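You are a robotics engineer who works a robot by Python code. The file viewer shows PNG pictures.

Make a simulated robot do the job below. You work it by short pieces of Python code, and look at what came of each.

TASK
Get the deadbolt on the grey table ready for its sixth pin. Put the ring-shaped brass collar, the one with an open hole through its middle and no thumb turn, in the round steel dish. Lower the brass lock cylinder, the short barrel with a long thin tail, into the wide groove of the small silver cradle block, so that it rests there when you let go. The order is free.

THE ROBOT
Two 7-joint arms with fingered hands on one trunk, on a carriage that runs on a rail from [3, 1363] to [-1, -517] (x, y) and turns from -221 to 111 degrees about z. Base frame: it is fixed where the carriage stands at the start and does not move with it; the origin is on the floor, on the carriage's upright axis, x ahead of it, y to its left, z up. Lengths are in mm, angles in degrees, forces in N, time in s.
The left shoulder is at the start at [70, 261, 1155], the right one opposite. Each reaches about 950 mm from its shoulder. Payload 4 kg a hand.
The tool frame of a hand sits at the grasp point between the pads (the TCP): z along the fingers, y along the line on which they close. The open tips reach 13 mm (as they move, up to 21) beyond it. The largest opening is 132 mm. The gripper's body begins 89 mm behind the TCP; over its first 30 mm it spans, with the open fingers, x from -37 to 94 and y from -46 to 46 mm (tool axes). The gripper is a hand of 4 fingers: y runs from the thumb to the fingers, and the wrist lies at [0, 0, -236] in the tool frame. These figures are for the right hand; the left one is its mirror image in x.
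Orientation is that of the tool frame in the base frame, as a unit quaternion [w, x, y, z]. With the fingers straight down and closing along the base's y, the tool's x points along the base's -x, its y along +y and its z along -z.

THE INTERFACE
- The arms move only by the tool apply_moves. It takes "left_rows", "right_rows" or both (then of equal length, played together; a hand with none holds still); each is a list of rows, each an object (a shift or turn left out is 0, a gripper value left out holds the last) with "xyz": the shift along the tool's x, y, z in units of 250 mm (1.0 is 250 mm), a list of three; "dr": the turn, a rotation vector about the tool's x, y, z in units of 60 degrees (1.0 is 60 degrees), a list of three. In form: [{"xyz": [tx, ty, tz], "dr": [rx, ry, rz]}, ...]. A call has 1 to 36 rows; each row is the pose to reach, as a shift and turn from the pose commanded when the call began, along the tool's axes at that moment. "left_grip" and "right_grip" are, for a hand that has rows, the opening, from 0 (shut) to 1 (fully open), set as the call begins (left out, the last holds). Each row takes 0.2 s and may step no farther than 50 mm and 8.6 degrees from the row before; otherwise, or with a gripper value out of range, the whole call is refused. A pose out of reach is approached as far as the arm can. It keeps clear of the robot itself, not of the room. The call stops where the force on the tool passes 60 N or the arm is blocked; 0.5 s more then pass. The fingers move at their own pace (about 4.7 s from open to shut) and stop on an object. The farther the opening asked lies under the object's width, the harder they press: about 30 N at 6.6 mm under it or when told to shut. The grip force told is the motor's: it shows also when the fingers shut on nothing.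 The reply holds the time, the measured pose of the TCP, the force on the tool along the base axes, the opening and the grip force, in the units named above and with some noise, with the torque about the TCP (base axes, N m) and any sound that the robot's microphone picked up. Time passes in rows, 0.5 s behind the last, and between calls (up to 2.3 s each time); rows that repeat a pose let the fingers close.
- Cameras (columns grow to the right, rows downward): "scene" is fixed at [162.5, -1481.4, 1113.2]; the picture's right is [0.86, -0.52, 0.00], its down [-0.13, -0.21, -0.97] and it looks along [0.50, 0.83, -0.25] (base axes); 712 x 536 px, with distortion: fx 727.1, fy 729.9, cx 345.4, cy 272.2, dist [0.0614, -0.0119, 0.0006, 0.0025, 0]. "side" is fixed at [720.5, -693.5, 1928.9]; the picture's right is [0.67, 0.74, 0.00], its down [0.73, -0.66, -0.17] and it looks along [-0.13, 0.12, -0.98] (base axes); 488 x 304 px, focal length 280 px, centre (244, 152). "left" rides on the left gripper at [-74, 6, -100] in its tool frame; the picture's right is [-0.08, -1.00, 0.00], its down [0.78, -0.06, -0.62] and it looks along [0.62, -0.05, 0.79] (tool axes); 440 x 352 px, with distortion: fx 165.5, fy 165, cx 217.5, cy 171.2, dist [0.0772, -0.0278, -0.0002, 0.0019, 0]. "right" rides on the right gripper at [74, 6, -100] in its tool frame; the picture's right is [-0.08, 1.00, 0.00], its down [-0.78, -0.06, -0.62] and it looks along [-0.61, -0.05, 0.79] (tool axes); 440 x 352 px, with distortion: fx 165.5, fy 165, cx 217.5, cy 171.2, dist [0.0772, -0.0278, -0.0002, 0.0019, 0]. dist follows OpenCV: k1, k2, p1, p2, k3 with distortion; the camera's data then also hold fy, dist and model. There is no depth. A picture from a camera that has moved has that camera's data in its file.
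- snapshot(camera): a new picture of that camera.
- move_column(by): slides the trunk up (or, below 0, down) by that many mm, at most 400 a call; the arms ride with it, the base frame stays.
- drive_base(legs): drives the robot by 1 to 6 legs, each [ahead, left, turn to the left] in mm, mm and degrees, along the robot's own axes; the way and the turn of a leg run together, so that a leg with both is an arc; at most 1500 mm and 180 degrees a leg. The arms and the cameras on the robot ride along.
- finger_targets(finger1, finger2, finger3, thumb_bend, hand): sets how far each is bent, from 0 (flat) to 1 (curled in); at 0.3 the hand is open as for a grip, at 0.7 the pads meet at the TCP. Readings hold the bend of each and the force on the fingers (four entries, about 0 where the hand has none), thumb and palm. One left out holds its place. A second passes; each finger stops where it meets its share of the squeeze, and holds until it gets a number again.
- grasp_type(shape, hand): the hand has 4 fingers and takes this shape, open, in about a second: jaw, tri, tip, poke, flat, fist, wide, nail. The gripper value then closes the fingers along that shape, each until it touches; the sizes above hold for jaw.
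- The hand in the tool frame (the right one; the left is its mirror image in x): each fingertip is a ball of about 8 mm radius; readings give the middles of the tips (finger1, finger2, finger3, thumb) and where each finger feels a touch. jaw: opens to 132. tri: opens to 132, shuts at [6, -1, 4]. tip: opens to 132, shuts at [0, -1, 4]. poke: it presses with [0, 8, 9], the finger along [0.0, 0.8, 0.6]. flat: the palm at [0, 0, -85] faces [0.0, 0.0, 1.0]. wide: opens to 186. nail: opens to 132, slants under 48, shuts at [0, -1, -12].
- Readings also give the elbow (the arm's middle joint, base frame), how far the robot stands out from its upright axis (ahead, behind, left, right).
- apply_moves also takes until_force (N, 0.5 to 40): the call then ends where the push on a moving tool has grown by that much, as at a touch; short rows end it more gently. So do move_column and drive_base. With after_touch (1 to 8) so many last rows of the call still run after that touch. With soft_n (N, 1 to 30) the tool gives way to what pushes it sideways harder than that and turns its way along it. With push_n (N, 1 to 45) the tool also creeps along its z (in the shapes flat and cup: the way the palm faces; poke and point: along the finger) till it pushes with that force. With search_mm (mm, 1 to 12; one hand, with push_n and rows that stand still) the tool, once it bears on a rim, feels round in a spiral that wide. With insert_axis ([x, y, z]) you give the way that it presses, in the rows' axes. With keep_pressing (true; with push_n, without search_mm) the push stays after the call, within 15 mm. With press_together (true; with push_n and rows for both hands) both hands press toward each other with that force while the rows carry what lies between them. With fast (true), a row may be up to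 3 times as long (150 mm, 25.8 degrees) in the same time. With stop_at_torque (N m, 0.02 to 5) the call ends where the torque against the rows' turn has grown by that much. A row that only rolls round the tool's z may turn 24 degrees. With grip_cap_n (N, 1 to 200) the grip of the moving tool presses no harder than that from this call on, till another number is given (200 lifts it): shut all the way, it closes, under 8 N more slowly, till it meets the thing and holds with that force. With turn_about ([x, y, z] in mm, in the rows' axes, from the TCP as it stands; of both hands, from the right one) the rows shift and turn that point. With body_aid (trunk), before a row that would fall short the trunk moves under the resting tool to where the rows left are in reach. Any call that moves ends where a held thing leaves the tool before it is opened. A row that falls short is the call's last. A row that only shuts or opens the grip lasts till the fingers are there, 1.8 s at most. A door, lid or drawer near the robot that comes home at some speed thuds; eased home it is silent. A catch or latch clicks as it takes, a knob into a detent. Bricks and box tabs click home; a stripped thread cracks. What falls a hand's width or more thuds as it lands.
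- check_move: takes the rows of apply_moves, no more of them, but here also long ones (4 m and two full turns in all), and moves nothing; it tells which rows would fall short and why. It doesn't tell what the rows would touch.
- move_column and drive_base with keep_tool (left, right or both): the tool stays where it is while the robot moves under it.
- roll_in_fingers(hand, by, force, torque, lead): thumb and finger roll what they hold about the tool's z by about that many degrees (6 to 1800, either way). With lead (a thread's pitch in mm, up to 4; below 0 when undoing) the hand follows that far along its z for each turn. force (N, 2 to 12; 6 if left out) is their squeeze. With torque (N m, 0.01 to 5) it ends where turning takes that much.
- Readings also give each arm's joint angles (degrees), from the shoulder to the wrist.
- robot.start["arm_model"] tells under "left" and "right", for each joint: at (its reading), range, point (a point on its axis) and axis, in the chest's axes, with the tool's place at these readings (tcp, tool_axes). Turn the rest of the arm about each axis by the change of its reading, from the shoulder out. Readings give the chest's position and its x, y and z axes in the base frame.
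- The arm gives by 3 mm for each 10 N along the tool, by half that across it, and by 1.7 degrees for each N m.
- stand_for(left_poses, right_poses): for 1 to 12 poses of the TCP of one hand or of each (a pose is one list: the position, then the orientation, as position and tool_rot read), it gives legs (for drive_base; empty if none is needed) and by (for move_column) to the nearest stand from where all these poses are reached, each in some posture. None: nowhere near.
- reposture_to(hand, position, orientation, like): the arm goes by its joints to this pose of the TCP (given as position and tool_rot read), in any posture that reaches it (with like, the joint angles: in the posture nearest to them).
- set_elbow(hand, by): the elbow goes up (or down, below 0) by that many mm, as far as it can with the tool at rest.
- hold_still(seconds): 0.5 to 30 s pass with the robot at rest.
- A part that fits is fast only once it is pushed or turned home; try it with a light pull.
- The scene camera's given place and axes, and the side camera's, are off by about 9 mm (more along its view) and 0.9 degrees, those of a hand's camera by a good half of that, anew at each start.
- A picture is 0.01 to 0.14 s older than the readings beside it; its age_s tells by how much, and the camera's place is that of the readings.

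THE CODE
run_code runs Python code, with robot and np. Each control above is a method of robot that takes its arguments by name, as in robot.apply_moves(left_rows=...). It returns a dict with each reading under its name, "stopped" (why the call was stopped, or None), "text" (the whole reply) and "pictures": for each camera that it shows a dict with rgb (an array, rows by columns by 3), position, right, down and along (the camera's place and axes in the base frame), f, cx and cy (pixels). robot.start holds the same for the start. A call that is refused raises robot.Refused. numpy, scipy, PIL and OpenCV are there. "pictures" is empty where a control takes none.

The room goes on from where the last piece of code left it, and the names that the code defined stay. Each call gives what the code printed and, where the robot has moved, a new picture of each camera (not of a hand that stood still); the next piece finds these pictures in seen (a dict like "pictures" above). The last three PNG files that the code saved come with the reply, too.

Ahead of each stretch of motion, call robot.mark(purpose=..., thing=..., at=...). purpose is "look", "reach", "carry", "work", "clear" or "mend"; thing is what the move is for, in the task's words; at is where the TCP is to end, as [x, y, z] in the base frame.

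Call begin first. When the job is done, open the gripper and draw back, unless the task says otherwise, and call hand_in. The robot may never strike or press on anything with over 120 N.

Request:
begin()

```text
The code runs in /workdir/runs/start0.
t: 0.0
left_position: [517.5, -103.5, 1094.6]
left_tool_rot: [-0.001, 0.0, 1.0, 0.0]
left_force: [0.6, -0.3, 0.2]
left_ft_torque: [0.01, 0.03, -0.01]
left_width: 132.2
left_grasp_force: 0.1
left_shape: jaw
left_bend: [0.3, 0.3, 0.3, 0.3]
left_finger forces: [0.1, 0.0, 0.0, 0.1, 0.0, 0.1]
left_fingertips: [[-22.8, 73.9, 5.6], [-0.5, 74.0, 5.0], [22.5, 74.2, 5.3], [-0.3, -76.7, 4.6]]
left_joint angles: [100.1, -4.6, -74.1, 61.9, -88.0, 107.9, -21.8]
left_elbow: [431.6, 199.8, 1229.7]
right_position: [382.6, -432.8, 1034.8]
right_tool_rot: [0.0, 0.001, 1.0, -0.001]
right_force: [0.2, 0.0, -0.6]
right_ft_torque: [0.0, 0.0, 0.02]
right_width: 132.1
right_grasp_force: 0.2
right_shape: jaw
right_bend: [0.3, 0.3, 0.3, 0.3]
right_finger forces: [0.0, 0.0, 0.0, 0.1, 0.1, 0.0]
right_fingertips: [[23.2, 73.8, 4.9], [0.5, 73.4, 5.8], [-22.9, 73.9, 5.7], [-0.1, -75.6, 4.3]]
right_joint angles: [0.1, 110.3, 4.8, 116.0, -69.7, 85.3, 116.0]
right_elbow: [100.6, -609.2, 1286.1]
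trunk travel left (down, up): [-632.0, 308.0]
robot x, y, heading: [2.3, -1.2, -0.1]
stands out: [626.0, 218.0, 1574.0, 727.0]
chest position: [-0.5, -0.1, 1155.5]
chest axes: [[1.0, 0.0, 0.0], [0.0, 1.0, 0.0], [0.0, 0.0, 1.0]]
at 0 s; pictures: scene, right, left, side
```

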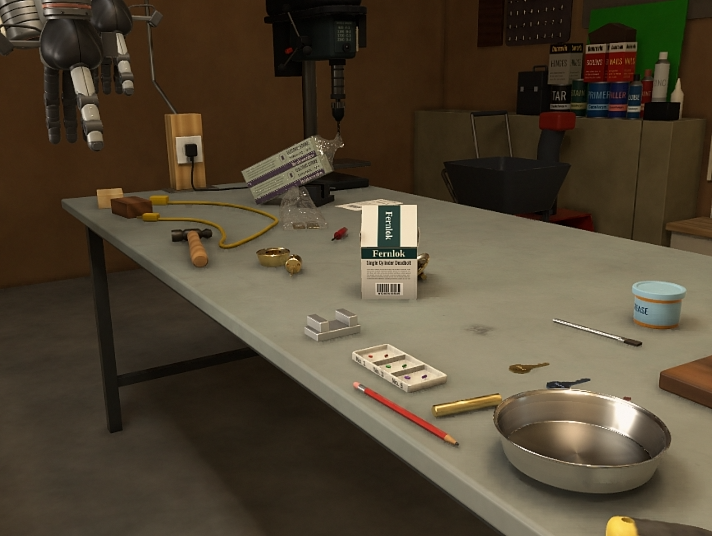

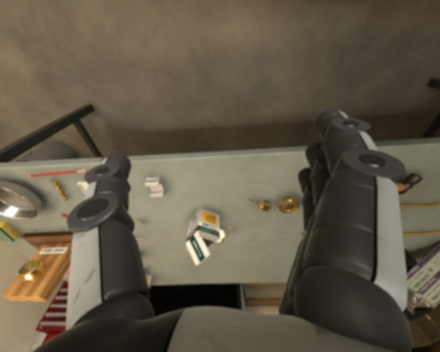

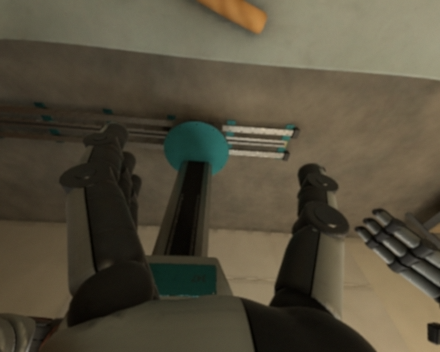

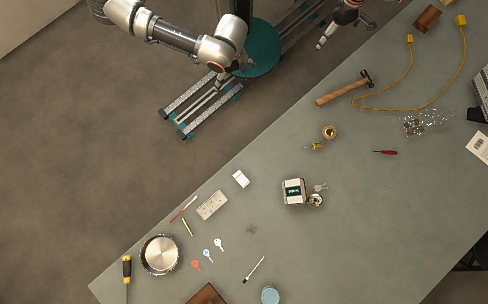

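```python
from PIL import Image
import cv2
print(robot.start.keys())
P=robot.start['pictures']
for k,v in P.items():
    print(k,{a:b for a,b in v.items() if a!='rgb'})
def crop(p,box,s,name):
    im=Image.fromarray(p['rgb']).crop(box)
    im=im.resize((im.width*s,im.height*s),Image.BICUBIC); im.save(name)
crop(P['scene'],(230,190,450,360),5,'a.png')
crop(P['side'],(220,110,350,220),8,'b.png')
crop(P['right'],(130,150,330,280),5,'c.png')
print(robot.start['arm_model'])
```

```text
dict_keys(['stopped', 'text', 't', 'left_position', 'left_tool_rot', 'left_force', 'left_ft_torque', 'left_width', 'left_grasp_force', 'left_shape', 'left_bend', 'left_finger forces', 'left_fingertips', 'left_joint angles', 'left_elbow', 'right_position', 'right_tool_rot', 'right_force', 'right_ft_torque', 'right_width', 'right_grasp_force', 'right_shape', 'right_bend', 'right_finger forces', 'right_fingertips', 'right_joint angles', 'right_elbow', 'trunk travel left (down, up)', 'robot x, y, heading', 'stands out', 'chest position', 'chest axes', 'pictures', 'arm_model'])
scene {'position': array([  162.5, -1481.4,  1113.2]), 'right': array([ 0.8569, -0.5155,  0.    ]), 'down': array([-0.1268, -0.2108, -0.9693]), 'along': array([ 0.4996,  0.8306, -0.246 ]), 'f': 727.1, 'cx': 345.4, 'cy': 272.2, 'fy': 729.9, 'dist': array([ 0.0614, -0.0119,  0.0006,  0.0025,  0.    ]), 'model': 'radial', 'age_s': 0.079}
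right {'position': array([ 309. , -428. , 1134.4]), 'right': array([ 0.0779,  0.997 , -0.0014]), 'down': array([ 0.7841, -0.0604,  0.6177]), 'along': array([ 0.6158, -0.0493, -0.7864]), 'f': 165.5, 'cx': 217.5, 'cy': 171.2, 'fy': 165.0, 'dist': array([ 0.0772, -0.0278, -0.0002,  0.0019,  0.    ]), 'model': 'radial', 'age_s': 0.025}
left {'position': array([ 590.5,  -97.4, 1195.5]), 'right': array([ 7.900e-02, -9.969e-01,  5.000e-04]), 'down': array([-0.7851, -0.0619,  0.6163]), 'along': array([-0.6143, -0.0492, -0.7875]), 'f': 165.5, 'cx': 217.5, 'cy': 171.2, 'fy': 165.0, 'dist': array([ 0.0772, -0.0278, -0.0002,  0.0019,  0.    ]), 'model': 'radial', 'age_s': 0.05}
side {'position': array([ 720.5, -693.5, 1928.9]), 'right': array([0.6705, 0.7419, 0.    ]), 'down': array([ 0.7307, -0.6603, -0.1733]), 'along': array([-0.1286,  0.1162, -0.9849]), 'f': 280.3, 'cx': 244.0, 'cy': 152.0, 'age_s': 0.038}
{'left': {'at': [100.09, -4.63, -74.13, 61.85, -87.97, 107.94, -21.78], 'range': [[-66.0, 170.0], [-23.0, 147.0], [-147.0, 147.0], [2.0, 144.0], [-164.0, 164.0], [-115.0, 115.0], [-172.0, 172.0]], 'point': [[70.0, 187.9, 0.0], [70.0, 261.0, 0.0], [179.7, 252.0, 19.5], [431.7, 200.9, 73.1], [498.0, 119.4, 106.6], [517.3, -103.1, 175.8], [517.3, -103.1, 120.8]], 'axis': [[0.0, -1.0, 0.0], [-0.1752, 0.0, 0.9845], [-0.9813, 0.0807, -0.1746], [0.1468, -0.2725, -0.9509], [-0.3533, 0.8834, -0.3077], [0.9285, 0.3712, -0.0003], [0.0004, -0.0002, 1.0]], 'slides': [False, False, False, False, False, False, False], 'tcp': [517.2, -103.0, -60.6], 'tool_axes': [[-1.0, -0.0002, 0.0004], [-0.0002, 1.0, 0.0002], [-0.0004, 0.0002, -1.0]]}, 'right': {'at': [0.06, 110.3, 4.77, 116.01, -69.66, 85.34, 116.05], 'range': [[-66.0, 170.0], [-23.0, 147.0], [-147.0, 147.0], [2.0, 144.0], [-164.0, 164.0],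 [-115.0, 115.0], [-172.0, 172.0]], 'point': [[70.0, -188.0, 0.0], [70.0, -261.1, 0.0], [70.0, -365.9, 38.8], [101.1, -609.6, 131.8], [209.5, -589.4, 134.0], [382.3, -433.0, 115.8], [382.3, -433.0, 60.8]], 'axis': [[0.0, -1.0, 0.0], [-1.0, 0.0, -0.001], [-0.0003, -0.9379, 0.347], [-0.0841, 0.3458, 0.9345], [0.8957, 0.4372, -0.0812], [-0.4387, 0.8987, 0.0], [0.0001, 0.0, -1.0]], 'slides': [False, False, False, False, False, False, False], 'tcp': [382.3, -432.9, -120.6], 'tool_axes': [[-1.0, 0.0005, -0.0001], [0.0005, 1.0, 0.0], [0.0001, 0.0, -1.0]]}}
at 0 s; pictures: a.png, b.png, c.png
```

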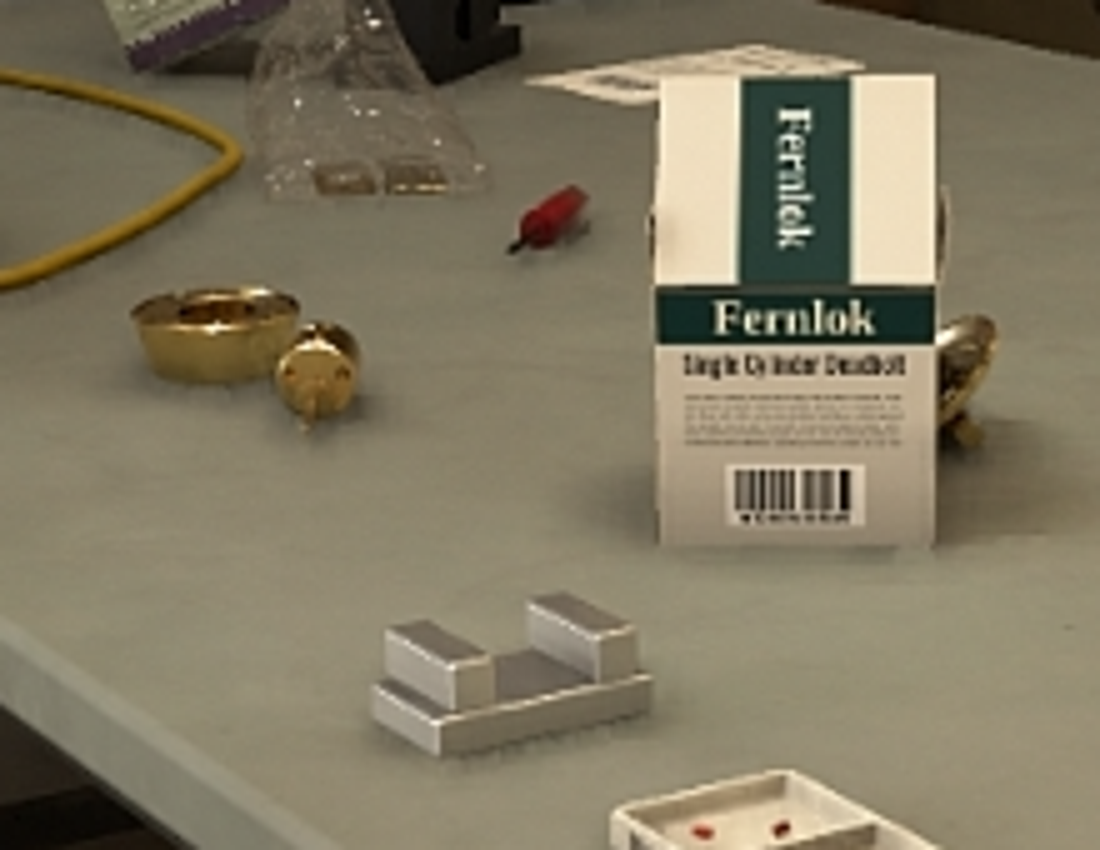

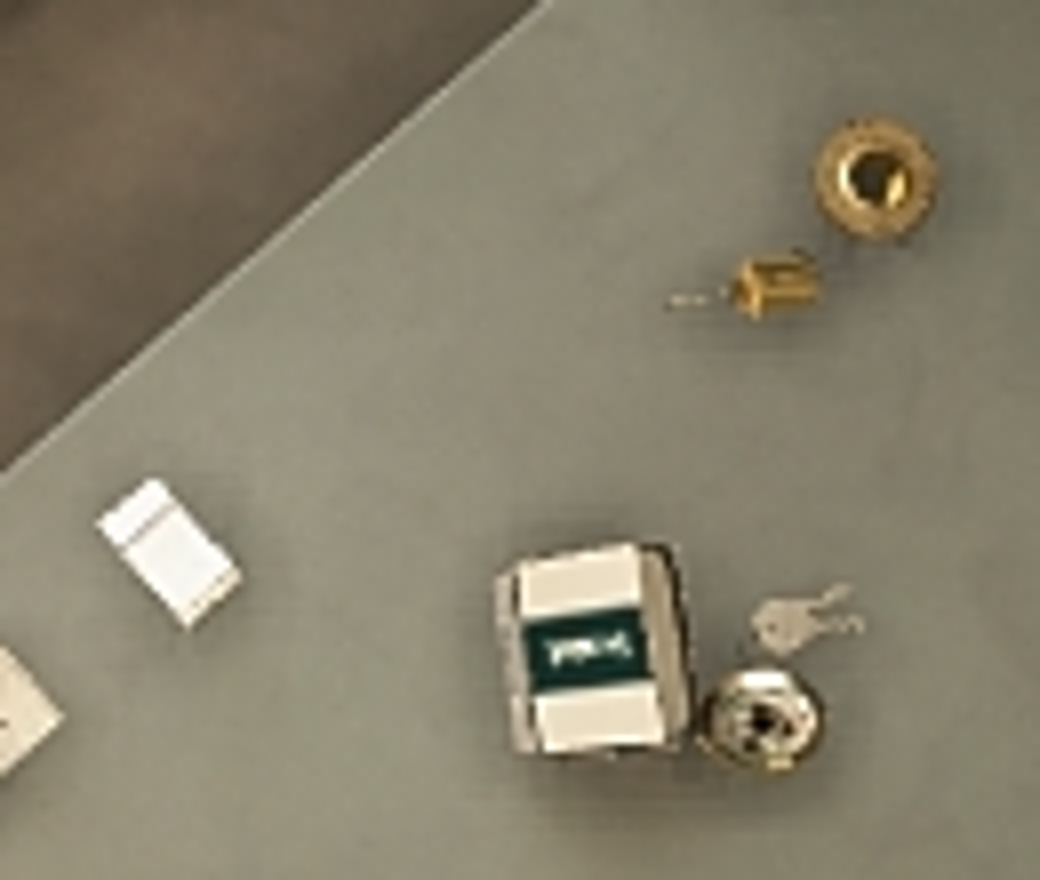

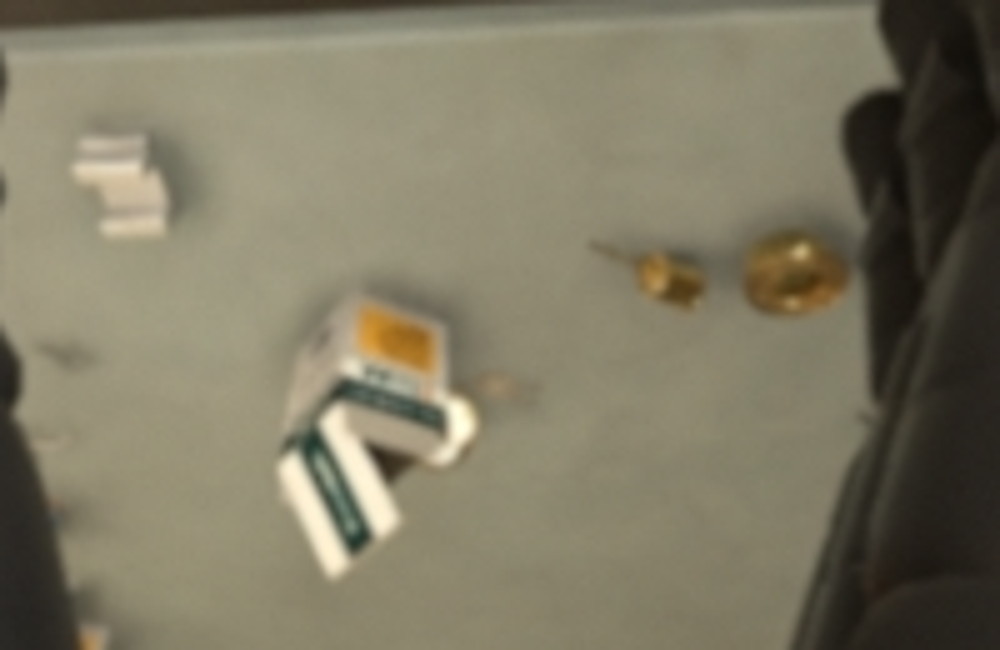

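```python
from scipy.spatial.transform import Rotation as Rot
from scipy.optimize import least_squares
def K(p): return np.array([[p['f'],0,p['cx']],[0,p.get('fy',p['f']),p['cy']],[0,0,1.]])
def Rc(p): return np.array([p['right'],p['down'],p['along']])
def ray(p,uv):
    d=p.get('dist',np.zeros(5))
    x=cv2.undistortPoints(np.array([[uv]],float),K(p),np.array(d,float))[0,0]
    v=Rc(p).T@np.array([x[0],x[1],1]); return np.array(p['position'],float),v/np.linalg.norm(v)
def proj(p,X):
    X=np.atleast_2d(np.array(X,float)); c=(X-p['position'])@Rc(p).T
    uv,_=cv2.projectPoints(c,np.zeros(3),np.zeros(3),K(p),np.array(p.get('dist',np.zeros(5)),float)); return uv[:,0]
def onz(p,uv,z):
    o,v=ray(p,uv); return o+v*(z-o[2])/v[2]
def tri(obs):
    A=np.zeros((3,3));b=np.zeros(3)
    rs=[ray(p,uv) for p,uv in obs]
    for o,v in rs:
        M=np.eye(3)-np.outer(v,v);A+=M;b+=M@o
    X=np.linalg.solve(A,b)
    return X.round(1),[round(float(np.linalg.norm(np.cross(X-o,v))),1) for o,v in rs]
np.set_printoptions(precision=2,suppress=True)
def c2(box,s,x,y): return (box[0]+(x+.5)/s-.5,box[1]+(y+.5)/s-.5)
A=lambda x,y:(P['scene'],c2((230,190),5,x,y)); B=lambda x,y:(P['side'],c2((220,110),8,x,y)); C=lambda x,y:(P['right'],c2((130,150),5,x,y))
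print('collar top',tri([A(216,308),B(876,178),C(797,277)]))
print('cyl',tri([A(318,370),B(780,286),C(671,281)]))
print('tail tip',tri([A(305,428),B(668,301),C(590,243)]))
print('cradle',tri([A(512,655),B(168,552),C(122,190)]))
print('screwdriver', tri([A(555,215),(P['side'],(390,152.5))]))
print('dish', tri([(P['scene'],(582,425)),(P['side'],(160,255))]))
snaps={}
for cam in ['scene','side','right']:
    ims=[robot.snapshot(camera=cam)['pictures'][cam] for i in range(8)]
    q=dict(ims[0]); q['rgb']=np.mean([i['rgb'] for i in ims],0).round().astype(np.uint8); snaps[cam]=q
    print(cam,[i['position'] for i in ims][:3])
crop(snaps['scene'],(245,235,315,285),14,'a.png')
crop(snaps['scene'],(295,298,370,348),14,'b.png')
crop(snaps['right'],(240,185,310,225),14,'c.png')
```

```text
collar top (array([ 742.1, -239.1,  796.9]), [12.1, 4.6, 14.1])
cyl (array([ 749.5, -313.2,  788.1]), [10.6, 4.8, 12.5])
tail tip (array([ 717.1, -362.9,  782. ]), [10.5, 3.7, 12.8])
cradle (array([ 640.7, -641.3,  789.1]), [10.1, 3.2, 11.7])
screwdriver (array([ 972.7, -118.1,  800.9]), [2.3, 2.3])
dish (array([  658. , -1066.3,   815.7]), [3.3, 3.3])
scene [array([  162.5, -1481.4,  1113.2]), array([  162.5, -1481.4,  1113.2]), array([  162.5, -1481.4,  1113.2])]
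side [array([ 720.5, -693.5, 1928.9]), array([ 720.5, -693.5, 1928.9]), array([ 720.5, -693.5, 1928.9])]
right [array([ 309. , -428. , 1134.4]), array([ 309. , -428. , 1134.4]), array([ 309. , -428. , 1134.4])]
at 0 s; pictures: a.png, b.png, c.png
```

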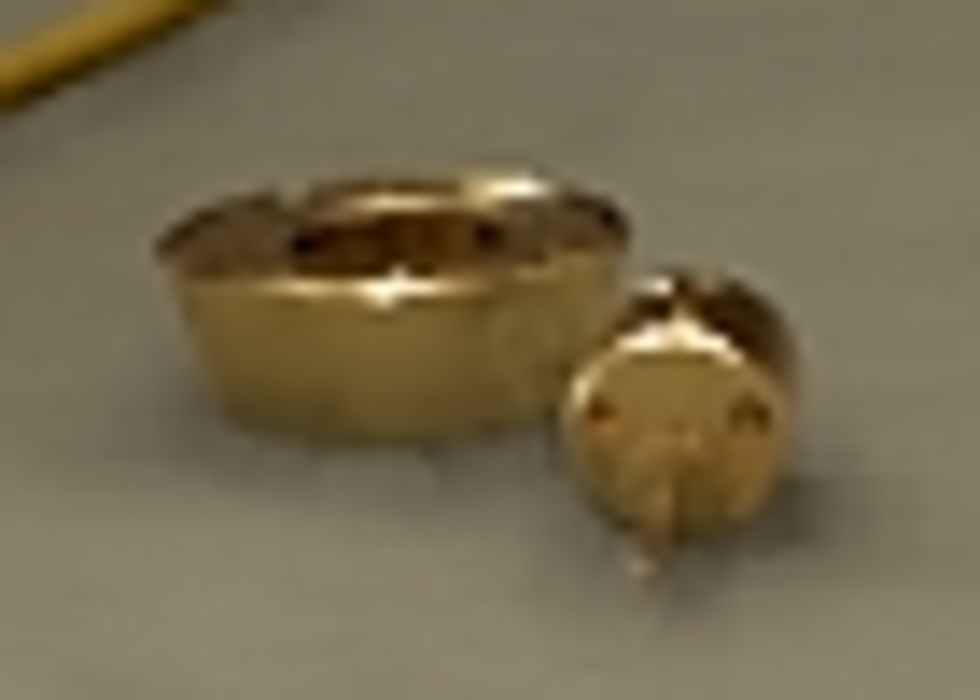

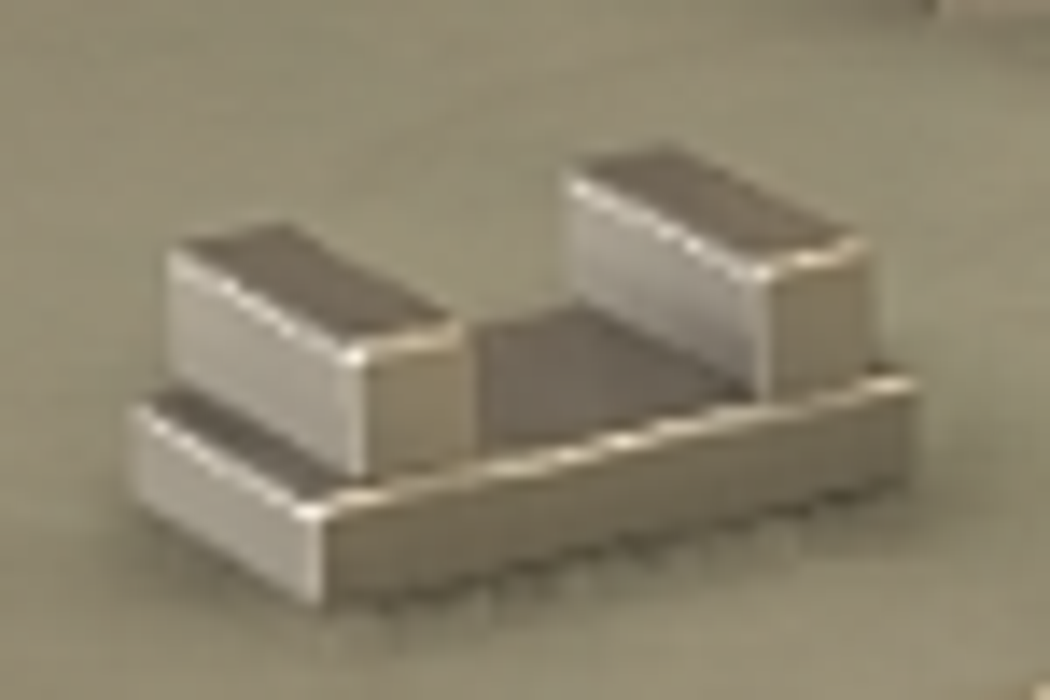

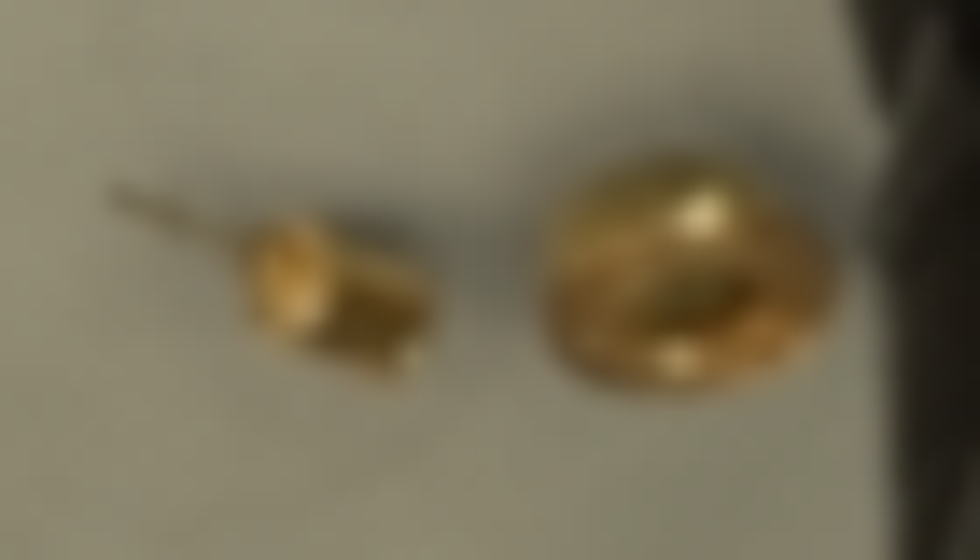

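```python
from PIL import ImageDraw
def quatR(q): return Rot.from_quat([q[1],q[2],q[3],q[0]]).as_matrix()
def Rquat(R):
    q=Rot.from_matrix(R).as_quat(); return [float(q[3]),float(q[0]),float(q[1]),float(q[2])]
S=robot.start
def tips(r,h): return np.array(r[h+'_fingertips'])@quatR(r[h+'_tool_rot']).T+np.array(r[h+'_position'])
def cropm(p,box,s,name,pts=None,lines=None,gain=1):
    im=Image.fromarray(np.clip(p['rgb']*float(gain),0,255).astype(np.uint8)).crop(box)
    im=im.resize((im.width*s,im.height*s),Image.BICUBIC); d=ImageDraw.Draw(im)
    f=lambda X:[((u-box[0]+.5)*s-.5,(v-box[1]+.5)*s-.5) for u,v in proj(p,X)]
    if pts is not None:
        for x,y in f(pts): d.ellipse([x-3,y-3,x+3,y+3],outline=(0,255,0))
    for L in lines or []:
        d.line(f(L),fill=(0,255,255))
    im.save(name)
T=np.vstack([tips(S,'right'),tips(S,'left')]); print(T)
cropm(snaps['scene'],(0,0,170,170),6,'a.png',T,gain=1.5)
cropm(snaps['side'],(180,0,400,110),5,'b.png',T,gain=1.5)
cropm(snaps['right'],(0,60,440,352),3,'c.png',T[:4],gain=1.3)
```

```text
[[ 359.55 -358.96 1029.75]
 [ 382.25 -359.41 1028.85]
 [ 405.65 -358.96 1028.95]
 [ 382.55 -508.41 1030.65]
 [ 540.29  -29.6  1088.95]
 [ 517.99  -29.5  1089.6 ]
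 [ 494.99  -29.3  1089.35]
 [ 517.79 -180.2  1090.  ]]
at 0 s; pictures: a.png, b.png, c.png
```

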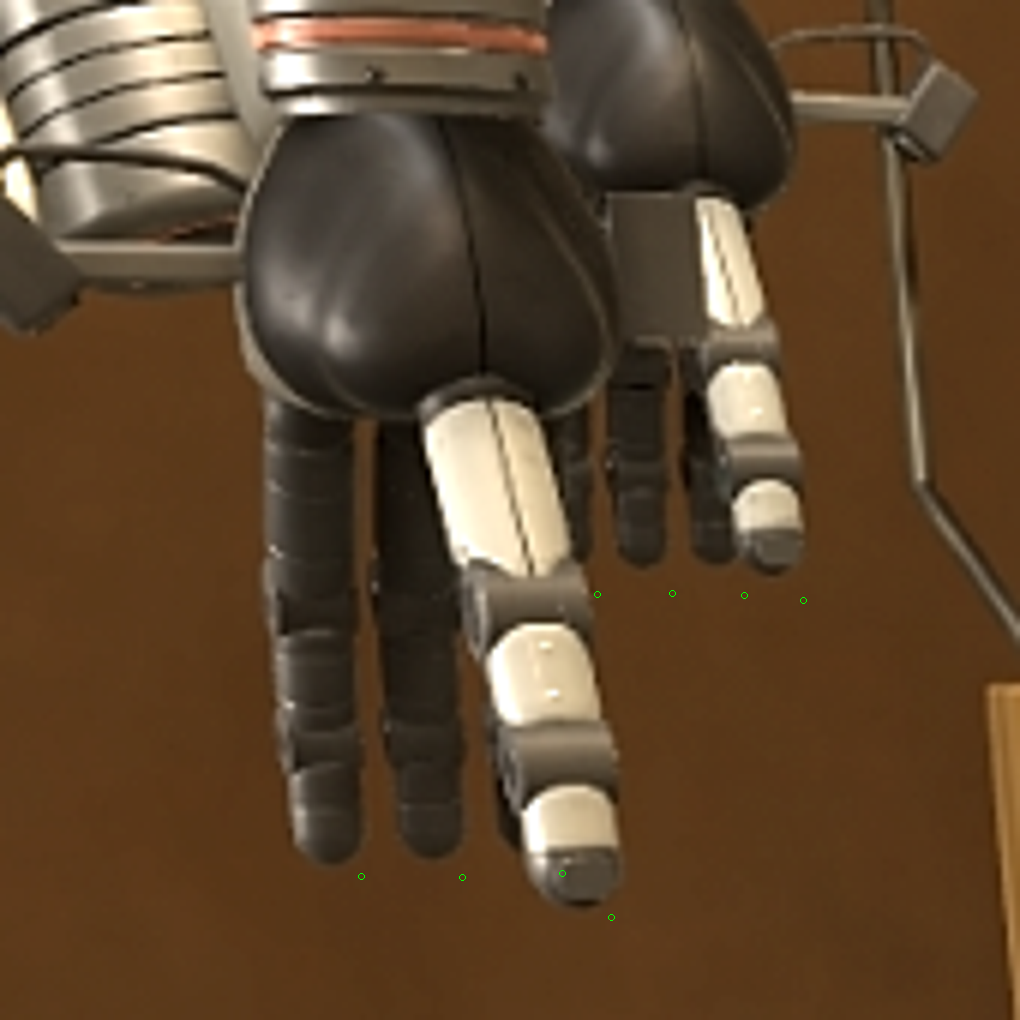

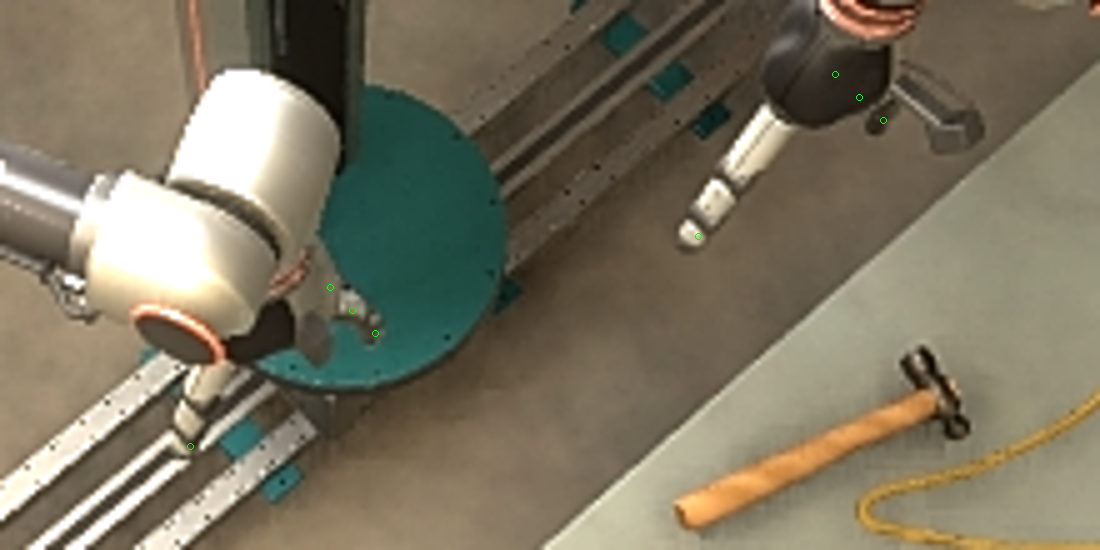

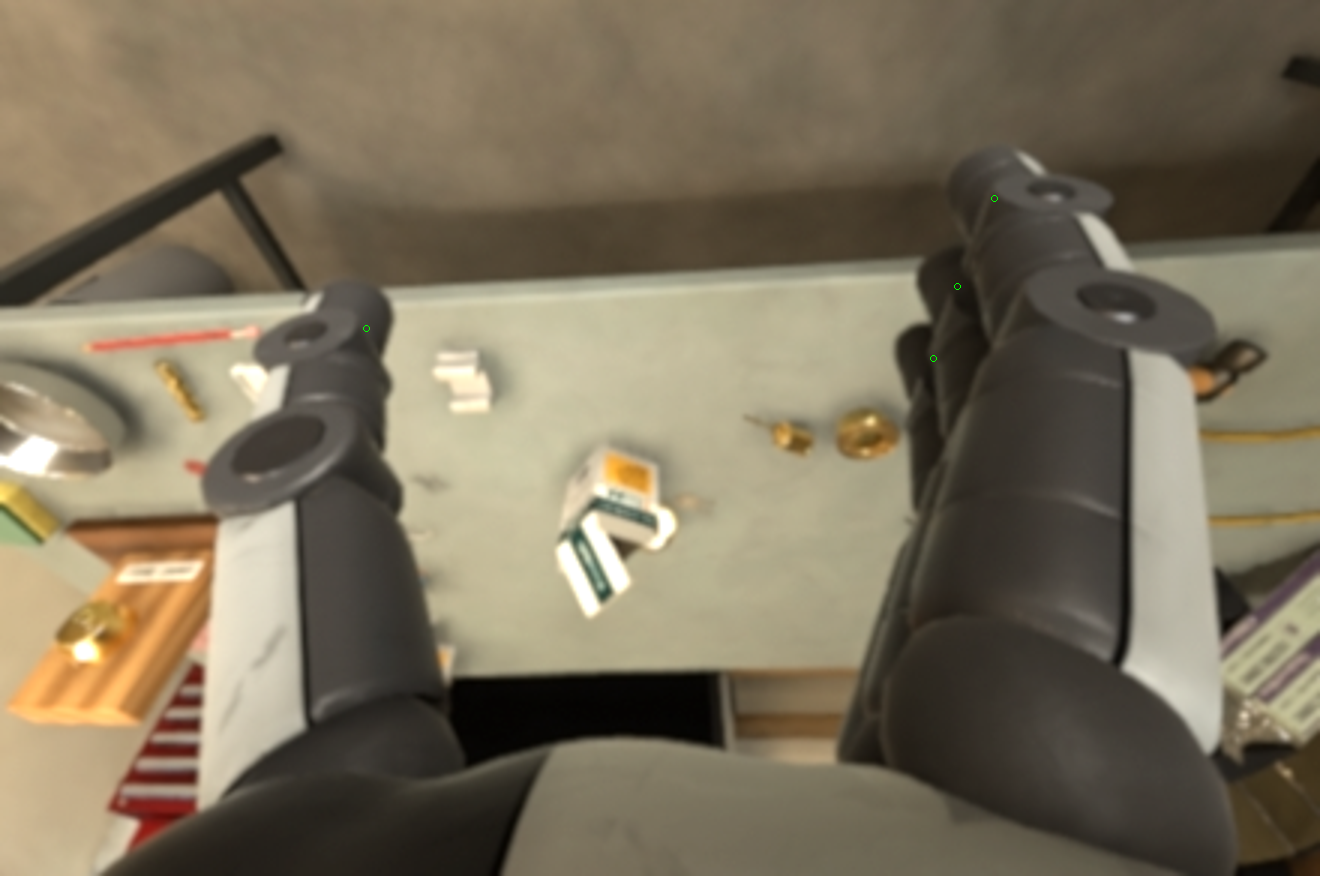

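```python
cropm(snaps['scene'],(330,330,712,536),3,'a.png')
cropm(snaps['side'],(120,160,280,304),7,'b.png')
cropm(snaps['right'],(0,150,180,240),7,'c.png')
```

```text
at 0 s; pictures: a.png, b.png, c.png
```

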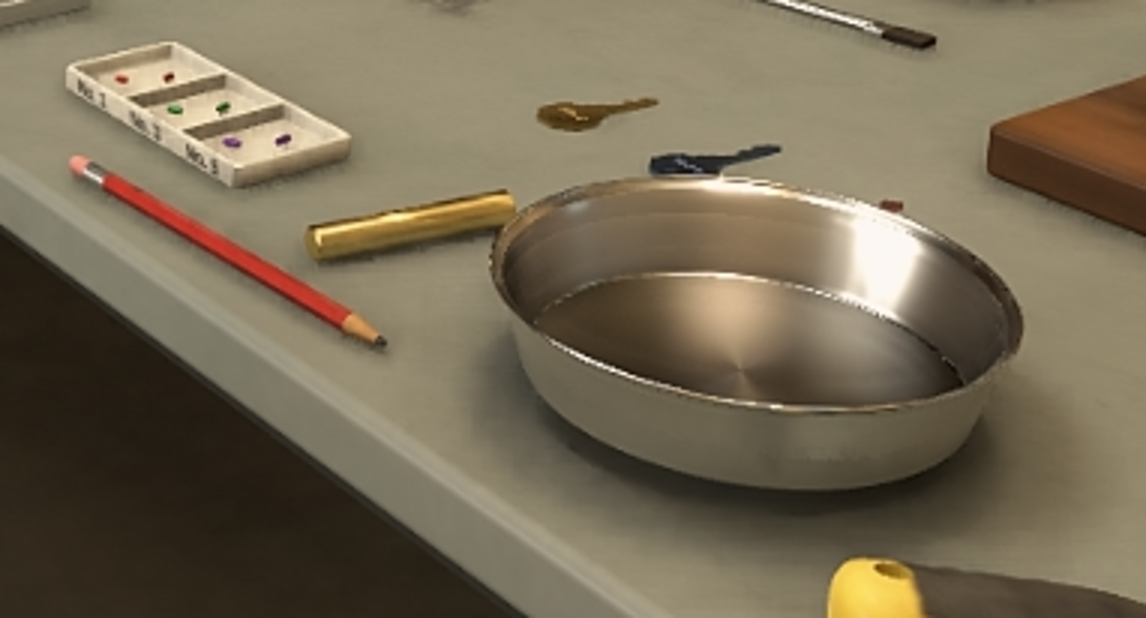

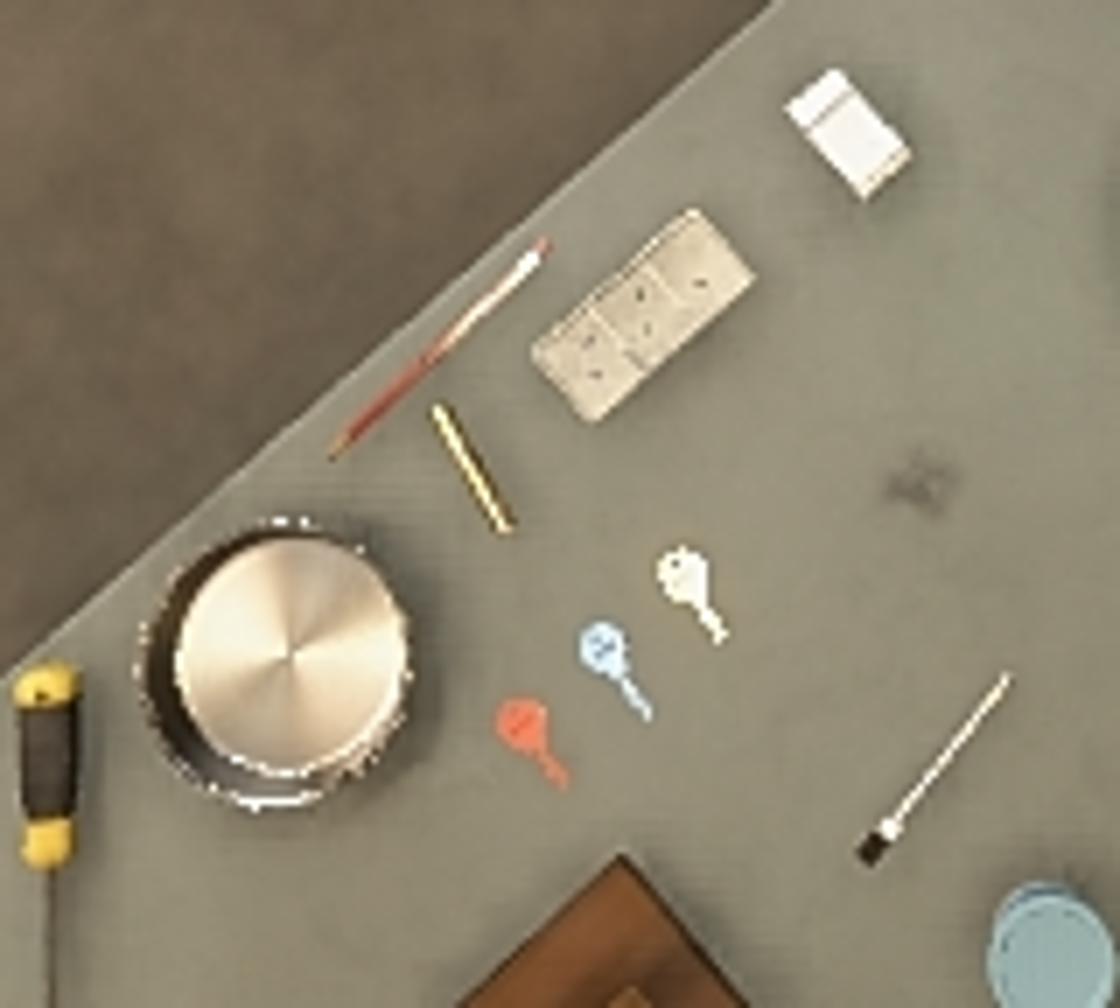

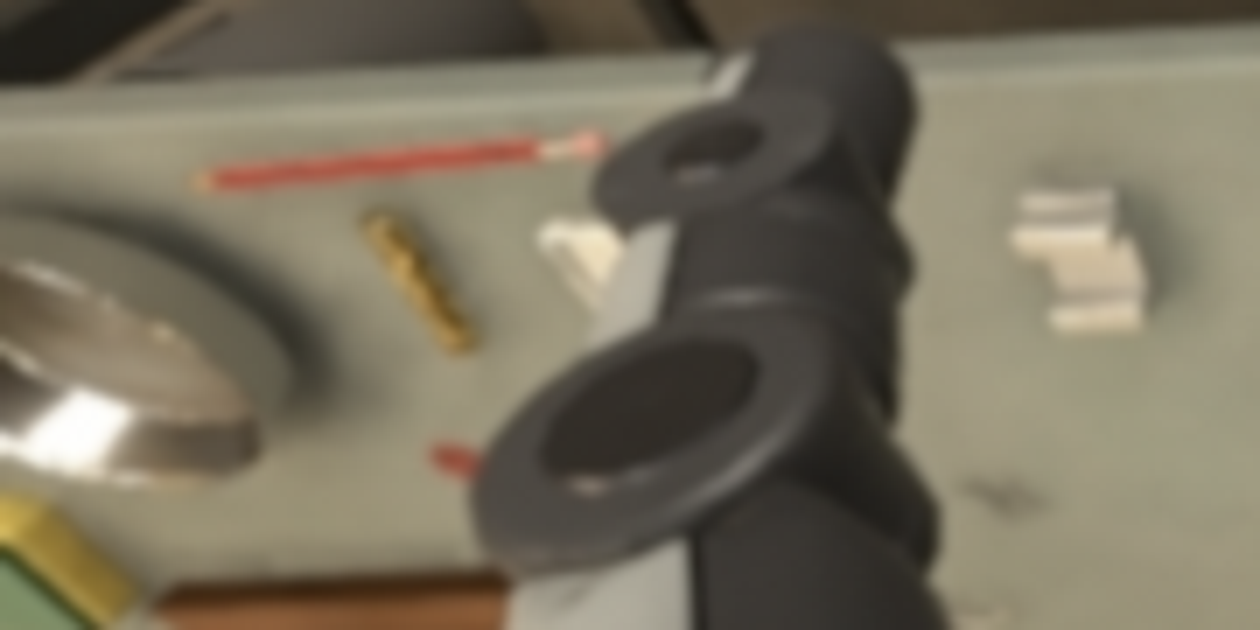

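```python
def mk(cam,p,box,s): return lambda x,y:(cam,p,c2(box,s,x,y))
sc,sd,r0=snaps['scene'],snaps['side'],snaps['right']
A=mk('scene',sc,(230,190),5);B=mk('side',sd,(220,110),8);C=mk('right',r0,(130,150),5)
A2=mk('scene',sc,(330,330),3);B2=mk('side',sd,(120,160),7);C2=mk('right',r0,(0,150),7)
A3=mk('scene',sc,(0,0),6);B3=mk('side',sd,(180,0),5);C3=mk('right',r0,(0,60),3)
A4=mk('scene',sc,(245,235),14);A5=mk('scene',sc,(295,298),14);C4=mk('right',r0,(240,185),14)
# name: (obs, height above table or None, sigma)
F={
'collar':([A4(394,237),B(876,178),C4(690,295)],None),
'tail':([A4(642,568),B(668,301),C4(108,188)],None),
'stain':([('scene',sc,(479,329.5)),B2(920,485),C2(1005,494)],0),
'penciltip':([A2(386,343),B2(329,461),C2(180,183)],3.5),
'eraser':([A2(73,162),B2(549,241),C2(606,143)],3.5),
'rod1':([A2(311,244),B2(437,406),C2(374,217)],6),
'rod2':([A2(512,204),B2(508,531),C2(464,349)],6),
'key1':([A2(658,101),B2(724,642)],1.5),
'key2':([A2(781,148),B2(651,720)],1.5),
'dishc':([A2(740,372),B2(291,655)],2),
'brush':([A2(932,42),B2(863,861)],3),
'wood':([A2(991,126),B2(621,856)],None),
'lid1':([A(660,76),B(637,544),C(402,520)],None),
'lid2':([A(935,75),B(661,741),C(335,580)],None),
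'tray1':([A2(68,66),B2(694,206)],None),
'tray2':([A2(172,41),B2(757,275)],None),
'tray3':([A2(351,136),B2(592,425)],None),
'tray4':([A2(233,166),B2(529,352),C2(538,235)],None),
}
Kn=[(T[0],A3(329,830),.7),(T[1],A3(431,826),.7),(T[3],A3(578,868),.7),(T[5],A3(641,544),.7),(T[4],A3(714,541),.7),(T[7],A3(773,549),.7),
(T[7],B3(690,239),.7),(T[3],B3(183,447),1),(T[4],B3(876,124),.7),
(T[0],C3(988,187),2),(T[1],C3(950,281),2),(T[2],C3(923,352),2),(T[3],C3(355,317),2)]
cams=['scene','side','right']
def corr(p,c):
    q=dict(p);R=Rc(p);q['position']=np.array(p['position'])+R.T@c[:3]
    R2=Rot.from_rotvec(np.radians(c[3:])).as_matrix()@R
    q['right'],q['down'],q['along']=R2;return q
def bundle(verbose=True):
    names=list(F)
    x0=np.concatenate([np.zeros(18),[775.]]+[tri([(p,uv) for c,p,uv in F[n][0]])[0] for n in names])
    def res(x,show=False):
        cc={c:x[6*i:6*i+6] for i,c in enumerate(cams)};r=[]
        for c in cams:
            k=.55 if c=='right' else 1
            r+=list(cc[c]/(k*np.array([5,5,8,.55,.55,.55])))
        for i,n in enumerate(names):
            X=x[19+3*i:22+3*i];e=[]
            for c,p,uv in F[n][0]:
                e+=list(proj(corr(p,cc[c]),X)[0]-uv)
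            r+=list(np.array(e)/.5)
            if F[n][1] is not None:r.append((X[2]-x[18]-F[n][1])/1.)
            if show:print(n,X,round(X[2]-x[18],1),np.array(e))
        for X,(c,p,uv),s in Kn:
            e=proj(corr(p,cc[c]),X)[0]-uv;r+=list(e/s)
            if show:print('kn',c,e)
        return np.array(r)
    o=least_squares(res,x0,loss='soft_l1',f_scale=2);x=o.x
    if verbose:res(x,True)
    sig=np.sqrt(np.diag(np.linalg.inv(o.jac.T@o.jac)))
    cc={c:x[6*i:6*i+6] for i,c in enumerate(cams)}
    print(cc,'table',x[18],sig[18],'sig first',sig[19:22])
    return cc,x[18],{n:x[19+3*i:22+3*i] for i,n in enumerate(names)}
cc,zt,X=bundle()
```

```text
collar [ 751.3  -230.88  785.47] 23.4 [-0.12  0.19  0.08 -0.14 -0.12  0.38]
tail [ 724.19 -358.36  770.95] 8.9 [-0.07  0.18 -0.85  0.36  0.67  0.57]
stain [ 825.16 -742.53  762.18] 0.1 [ 0.02  0.1  -0.01 -0.16  0.02  0.21]
penciltip [ 584.76 -986.51  765.54] 3.4 [ 0.06 -0.   -0.36 -0.4   0.13  0.15]
eraser [ 576.24 -810.49  765.32] 3.2 [ 0.06 -0.1   0.06 -0.11 -0.09 -0.13]
rod1 [ 605.72 -920.71  767.77] 5.7 [-0.07 -0.06 -0.04  0.23 -0.04  0.05]
rod2 [ 685.8  -935.15  768.27] 6.2 [-0.07  0.1  -0.12  0.08  0.1   0.26]
key1 [ 813.11 -884.06  762.84] 0.7 [ 0.1  -0.24 -0.27 -0.31]
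key2 [ 817.17 -943.02  762.65] 0.6 [ 0.08 -0.27 -0.34 -0.22]
dishc [  659.08 -1063.44   769.08] 7.0 [ 0.03  0.43  1.71 -0.26]
brush [ 954.99 -904.01  765.18] 3.1 [-0.08  0.05  0.    0.26]
wood [ 861.61 -999.52  781.3 ] 19.2 [-0.18  0.04 -0.08  0.77]
lid1 [ 796.36 -483.99  906.82] 144.7 [ 0.08 -0.14 -0.11  0.03  0.11 -0.22]
lid2 [ 868.94 -535.67  906.69] 144.6 [-0.04 -0.2   0.57 -0.01 -0.48 -0.54]
tray1 [ 620.37 -735.18  770.77] 8.7 [-0.14 -0.01  0.08  0.5 ]
tray2 [ 674.61 -734.04  770.33] 8.2 [-0.12 -0.    0.05  0.38]
tray3 [ 672.89 -859.7   770.87] 8.8 [ 0.05 -0.   -0.01 -0.17]
tray4 [ 617.36 -858.63  771.28] 9.2 [ 0.07  0.04  0.23 -0.35 -0.14  0.04]
kn scene [0.14 0.01]
kn scene [0.11 0.52]
kn scene [ 0.42 -0.65]
kn scene [ 0.04 -0.1 ]
kn scene [-0.02  0.54]
kn scene [-0.13 -0.42]
kn side [ 0.14 -0.18]
kn side [ 0.21 -0.1 ]
kn side [-0.16 -0.29]
kn right [-0.29  0.2 ]
kn right [-0.16 -1.62]
kn right [ 0.79 -1.07]
kn right [0.2  0.14]
{'scene': array([ 2.31,  3.92,  6.49,  0.72,  0.08, -1.03]), 'side': array([ 0.59, -0.79, -2.76,  0.09, -0.24,  0.04]), 'right': array([ 1.74,  0.87,  0.55,  0.79, -0.19,  0.15])} table 762.0924226708509 2.4216972909564514 sig first [2.03 2.42 2.09]
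at 0 s; pictures: none, as the robot has not moved
```

```python
F['dishc']=(F['dishc'][0],None)
cc,zt,X=bundle(False)
SC,SD,R0=corr(sc,cc['scene']),corr(sd,cc['side']),corr(r0,cc['right'])
def Rz(a): return Rot.from_euler('z',a,degrees=True).as_matrix()
def cradle_pts(x):
    cx,cy,yaw,L,W,H,g,t,h=x
    l=[(-L/2,W/2,0),(-L/2,-W/2,0),(L/2,-W/2,0),(-L/2,W/2,H),(-L/2,-W/2,H),(L/2,-W/2,H),
    (-g/2-t,W/2,h),(-g/2,W/2,h),(-g/2-t,-W/2,h),(-g/2,-W/2,h),(g/2,W/2,h),(g/2+t,W/2,h),(g/2,-W/2,h),(g/2+t,-W/2,h),(g/2,W/2,H),(g/2,-W/2,H)]
    return np.array(l)@Rz(yaw).T+[cx,cy,zt]
uv=np.array([A5(*a)[2] for a in [(135,505),(320,607),(918,470),(133,408),(316,514),(920,380),(170,252),(283,222),(355,352),(468,322),(565,175),(672,143),(765,272),(872,240),(575,303),(768,405)]])
o=least_squares(lambda x:(proj(SC,cradle_pts(x))-uv).ravel(),[640,-640,0,70,40,10,32,12,22]);cr=o.x;print(cr,np.abs(o.fun).max())
print(X['dishc'],X['collar'],X['tail'])
def circ(c,r,ax=(0,0,1),n=40):
    ax=np.array(ax,float);ax/=np.linalg.norm(ax);u=np.cross(ax,[0.3,.1,1] if abs(ax[2])<.9 else [1,0,0]);u/=np.linalg.norm(u);v=np.cross(ax,u)
    a=np.linspace(0,2*np.pi,n);return np.array(c)+r*(np.outer(np.cos(a),u)+np.outer(np.sin(a),v))
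def depth(p,X): return float((np.array(X)-p['position'])@p['along'])
print('collar dia',(632-156)/14*depth(SC,X['collar'])/727.1, 'bottom',(394-212)*2/14*depth(SC,X['collar'])/727.1)
back=tri([(SC,A4(676,440)[2]),(SD,B(748,289)[2]),(R0,C4(290,275)[2])]);print(back)
print('cyl dia',(790-562)/14*depth(SC,back[0])/727.1)
print('front',onz(SD,B(820,279)[2],back[0][2]), onz(R0,C4(400,315)[2],back[0][2]))
rim=[A2(*a)[2] for a in [(491,262),(520,208),(600,181),(700,175),(800,188),(900,221),(990,272),(1024,325),(990,375),(900,405),(800,410),(700,398),(600,367),(530,326)]]
rim2=[B2(*a)[2] for a in [(138,670),(285,520),(412,675),(260,806),(175,575),(360,548),(360,768)]]
def f(x): return [np.linalg.norm(onz(SC,u,x[2])[:2]-x[:2])-x[3] for u in rim]+[(np.linalg.norm(onz(SD,u,x[2])[:2]-x[:2])-x[3])/2 for u in rim2]
o=least_squares(f,[660,-1065,800,75]);print('dish rim',o.x,o.fun);dish=o.x
cropm(SD,(225,163,260,195),25,'a.png',cradle_pts(cr))
cropm(R0,(135,168,175,205),25,'b.png',cradle_pts(cr))
cropm(SD,(296,118,346,160),20,'c.png',[back[0],X['tail']])
```

```text
{'scene': array([ 2.63,  2.91,  6.11,  0.77,  0.09, -1.04]), 'side': array([ 1.25, -1.44, -3.8 ,  0.12, -0.17, -0.01]), 'right': array([ 1.85,  0.92,  0.46,  0.77, -0.13,  0.17])} table 762.1534283454488 2.3951543498956167 sig first [2.03 2.4  2.09]
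[ 647.87 -637.      0.67   69.58   37.55   10.15   33.81   12.81   25.34] 0.5570658437486031
[  653.94 -1068.16   773.47] [ 751.11 -231.31  785.24] [ 723.97 -358.82  770.84]
collar dia 65.78216191534885 bottom 50.30400617056089
(array([ 748.9, -319.7,  775.6]), [0.3, 1.1, 1.1])
cyl dia 29.900052203168283
front [ 770.51 -288.88  775.6 ] [ 765.09 -291.66  775.6 ]
dish rim [  653.3  -1067.41   803.57    74.79] [-1.5   0.64  0.81  1.18  0.26 -2.17 -0.44  0.94  0.14 -0.06  0.23  0.64
  0.21 -0.59  0.24  0.06  0.36  0.14 -0.56 -0.33 -0.45]
at 0 s; pictures: a.png, b.png, c.png
```

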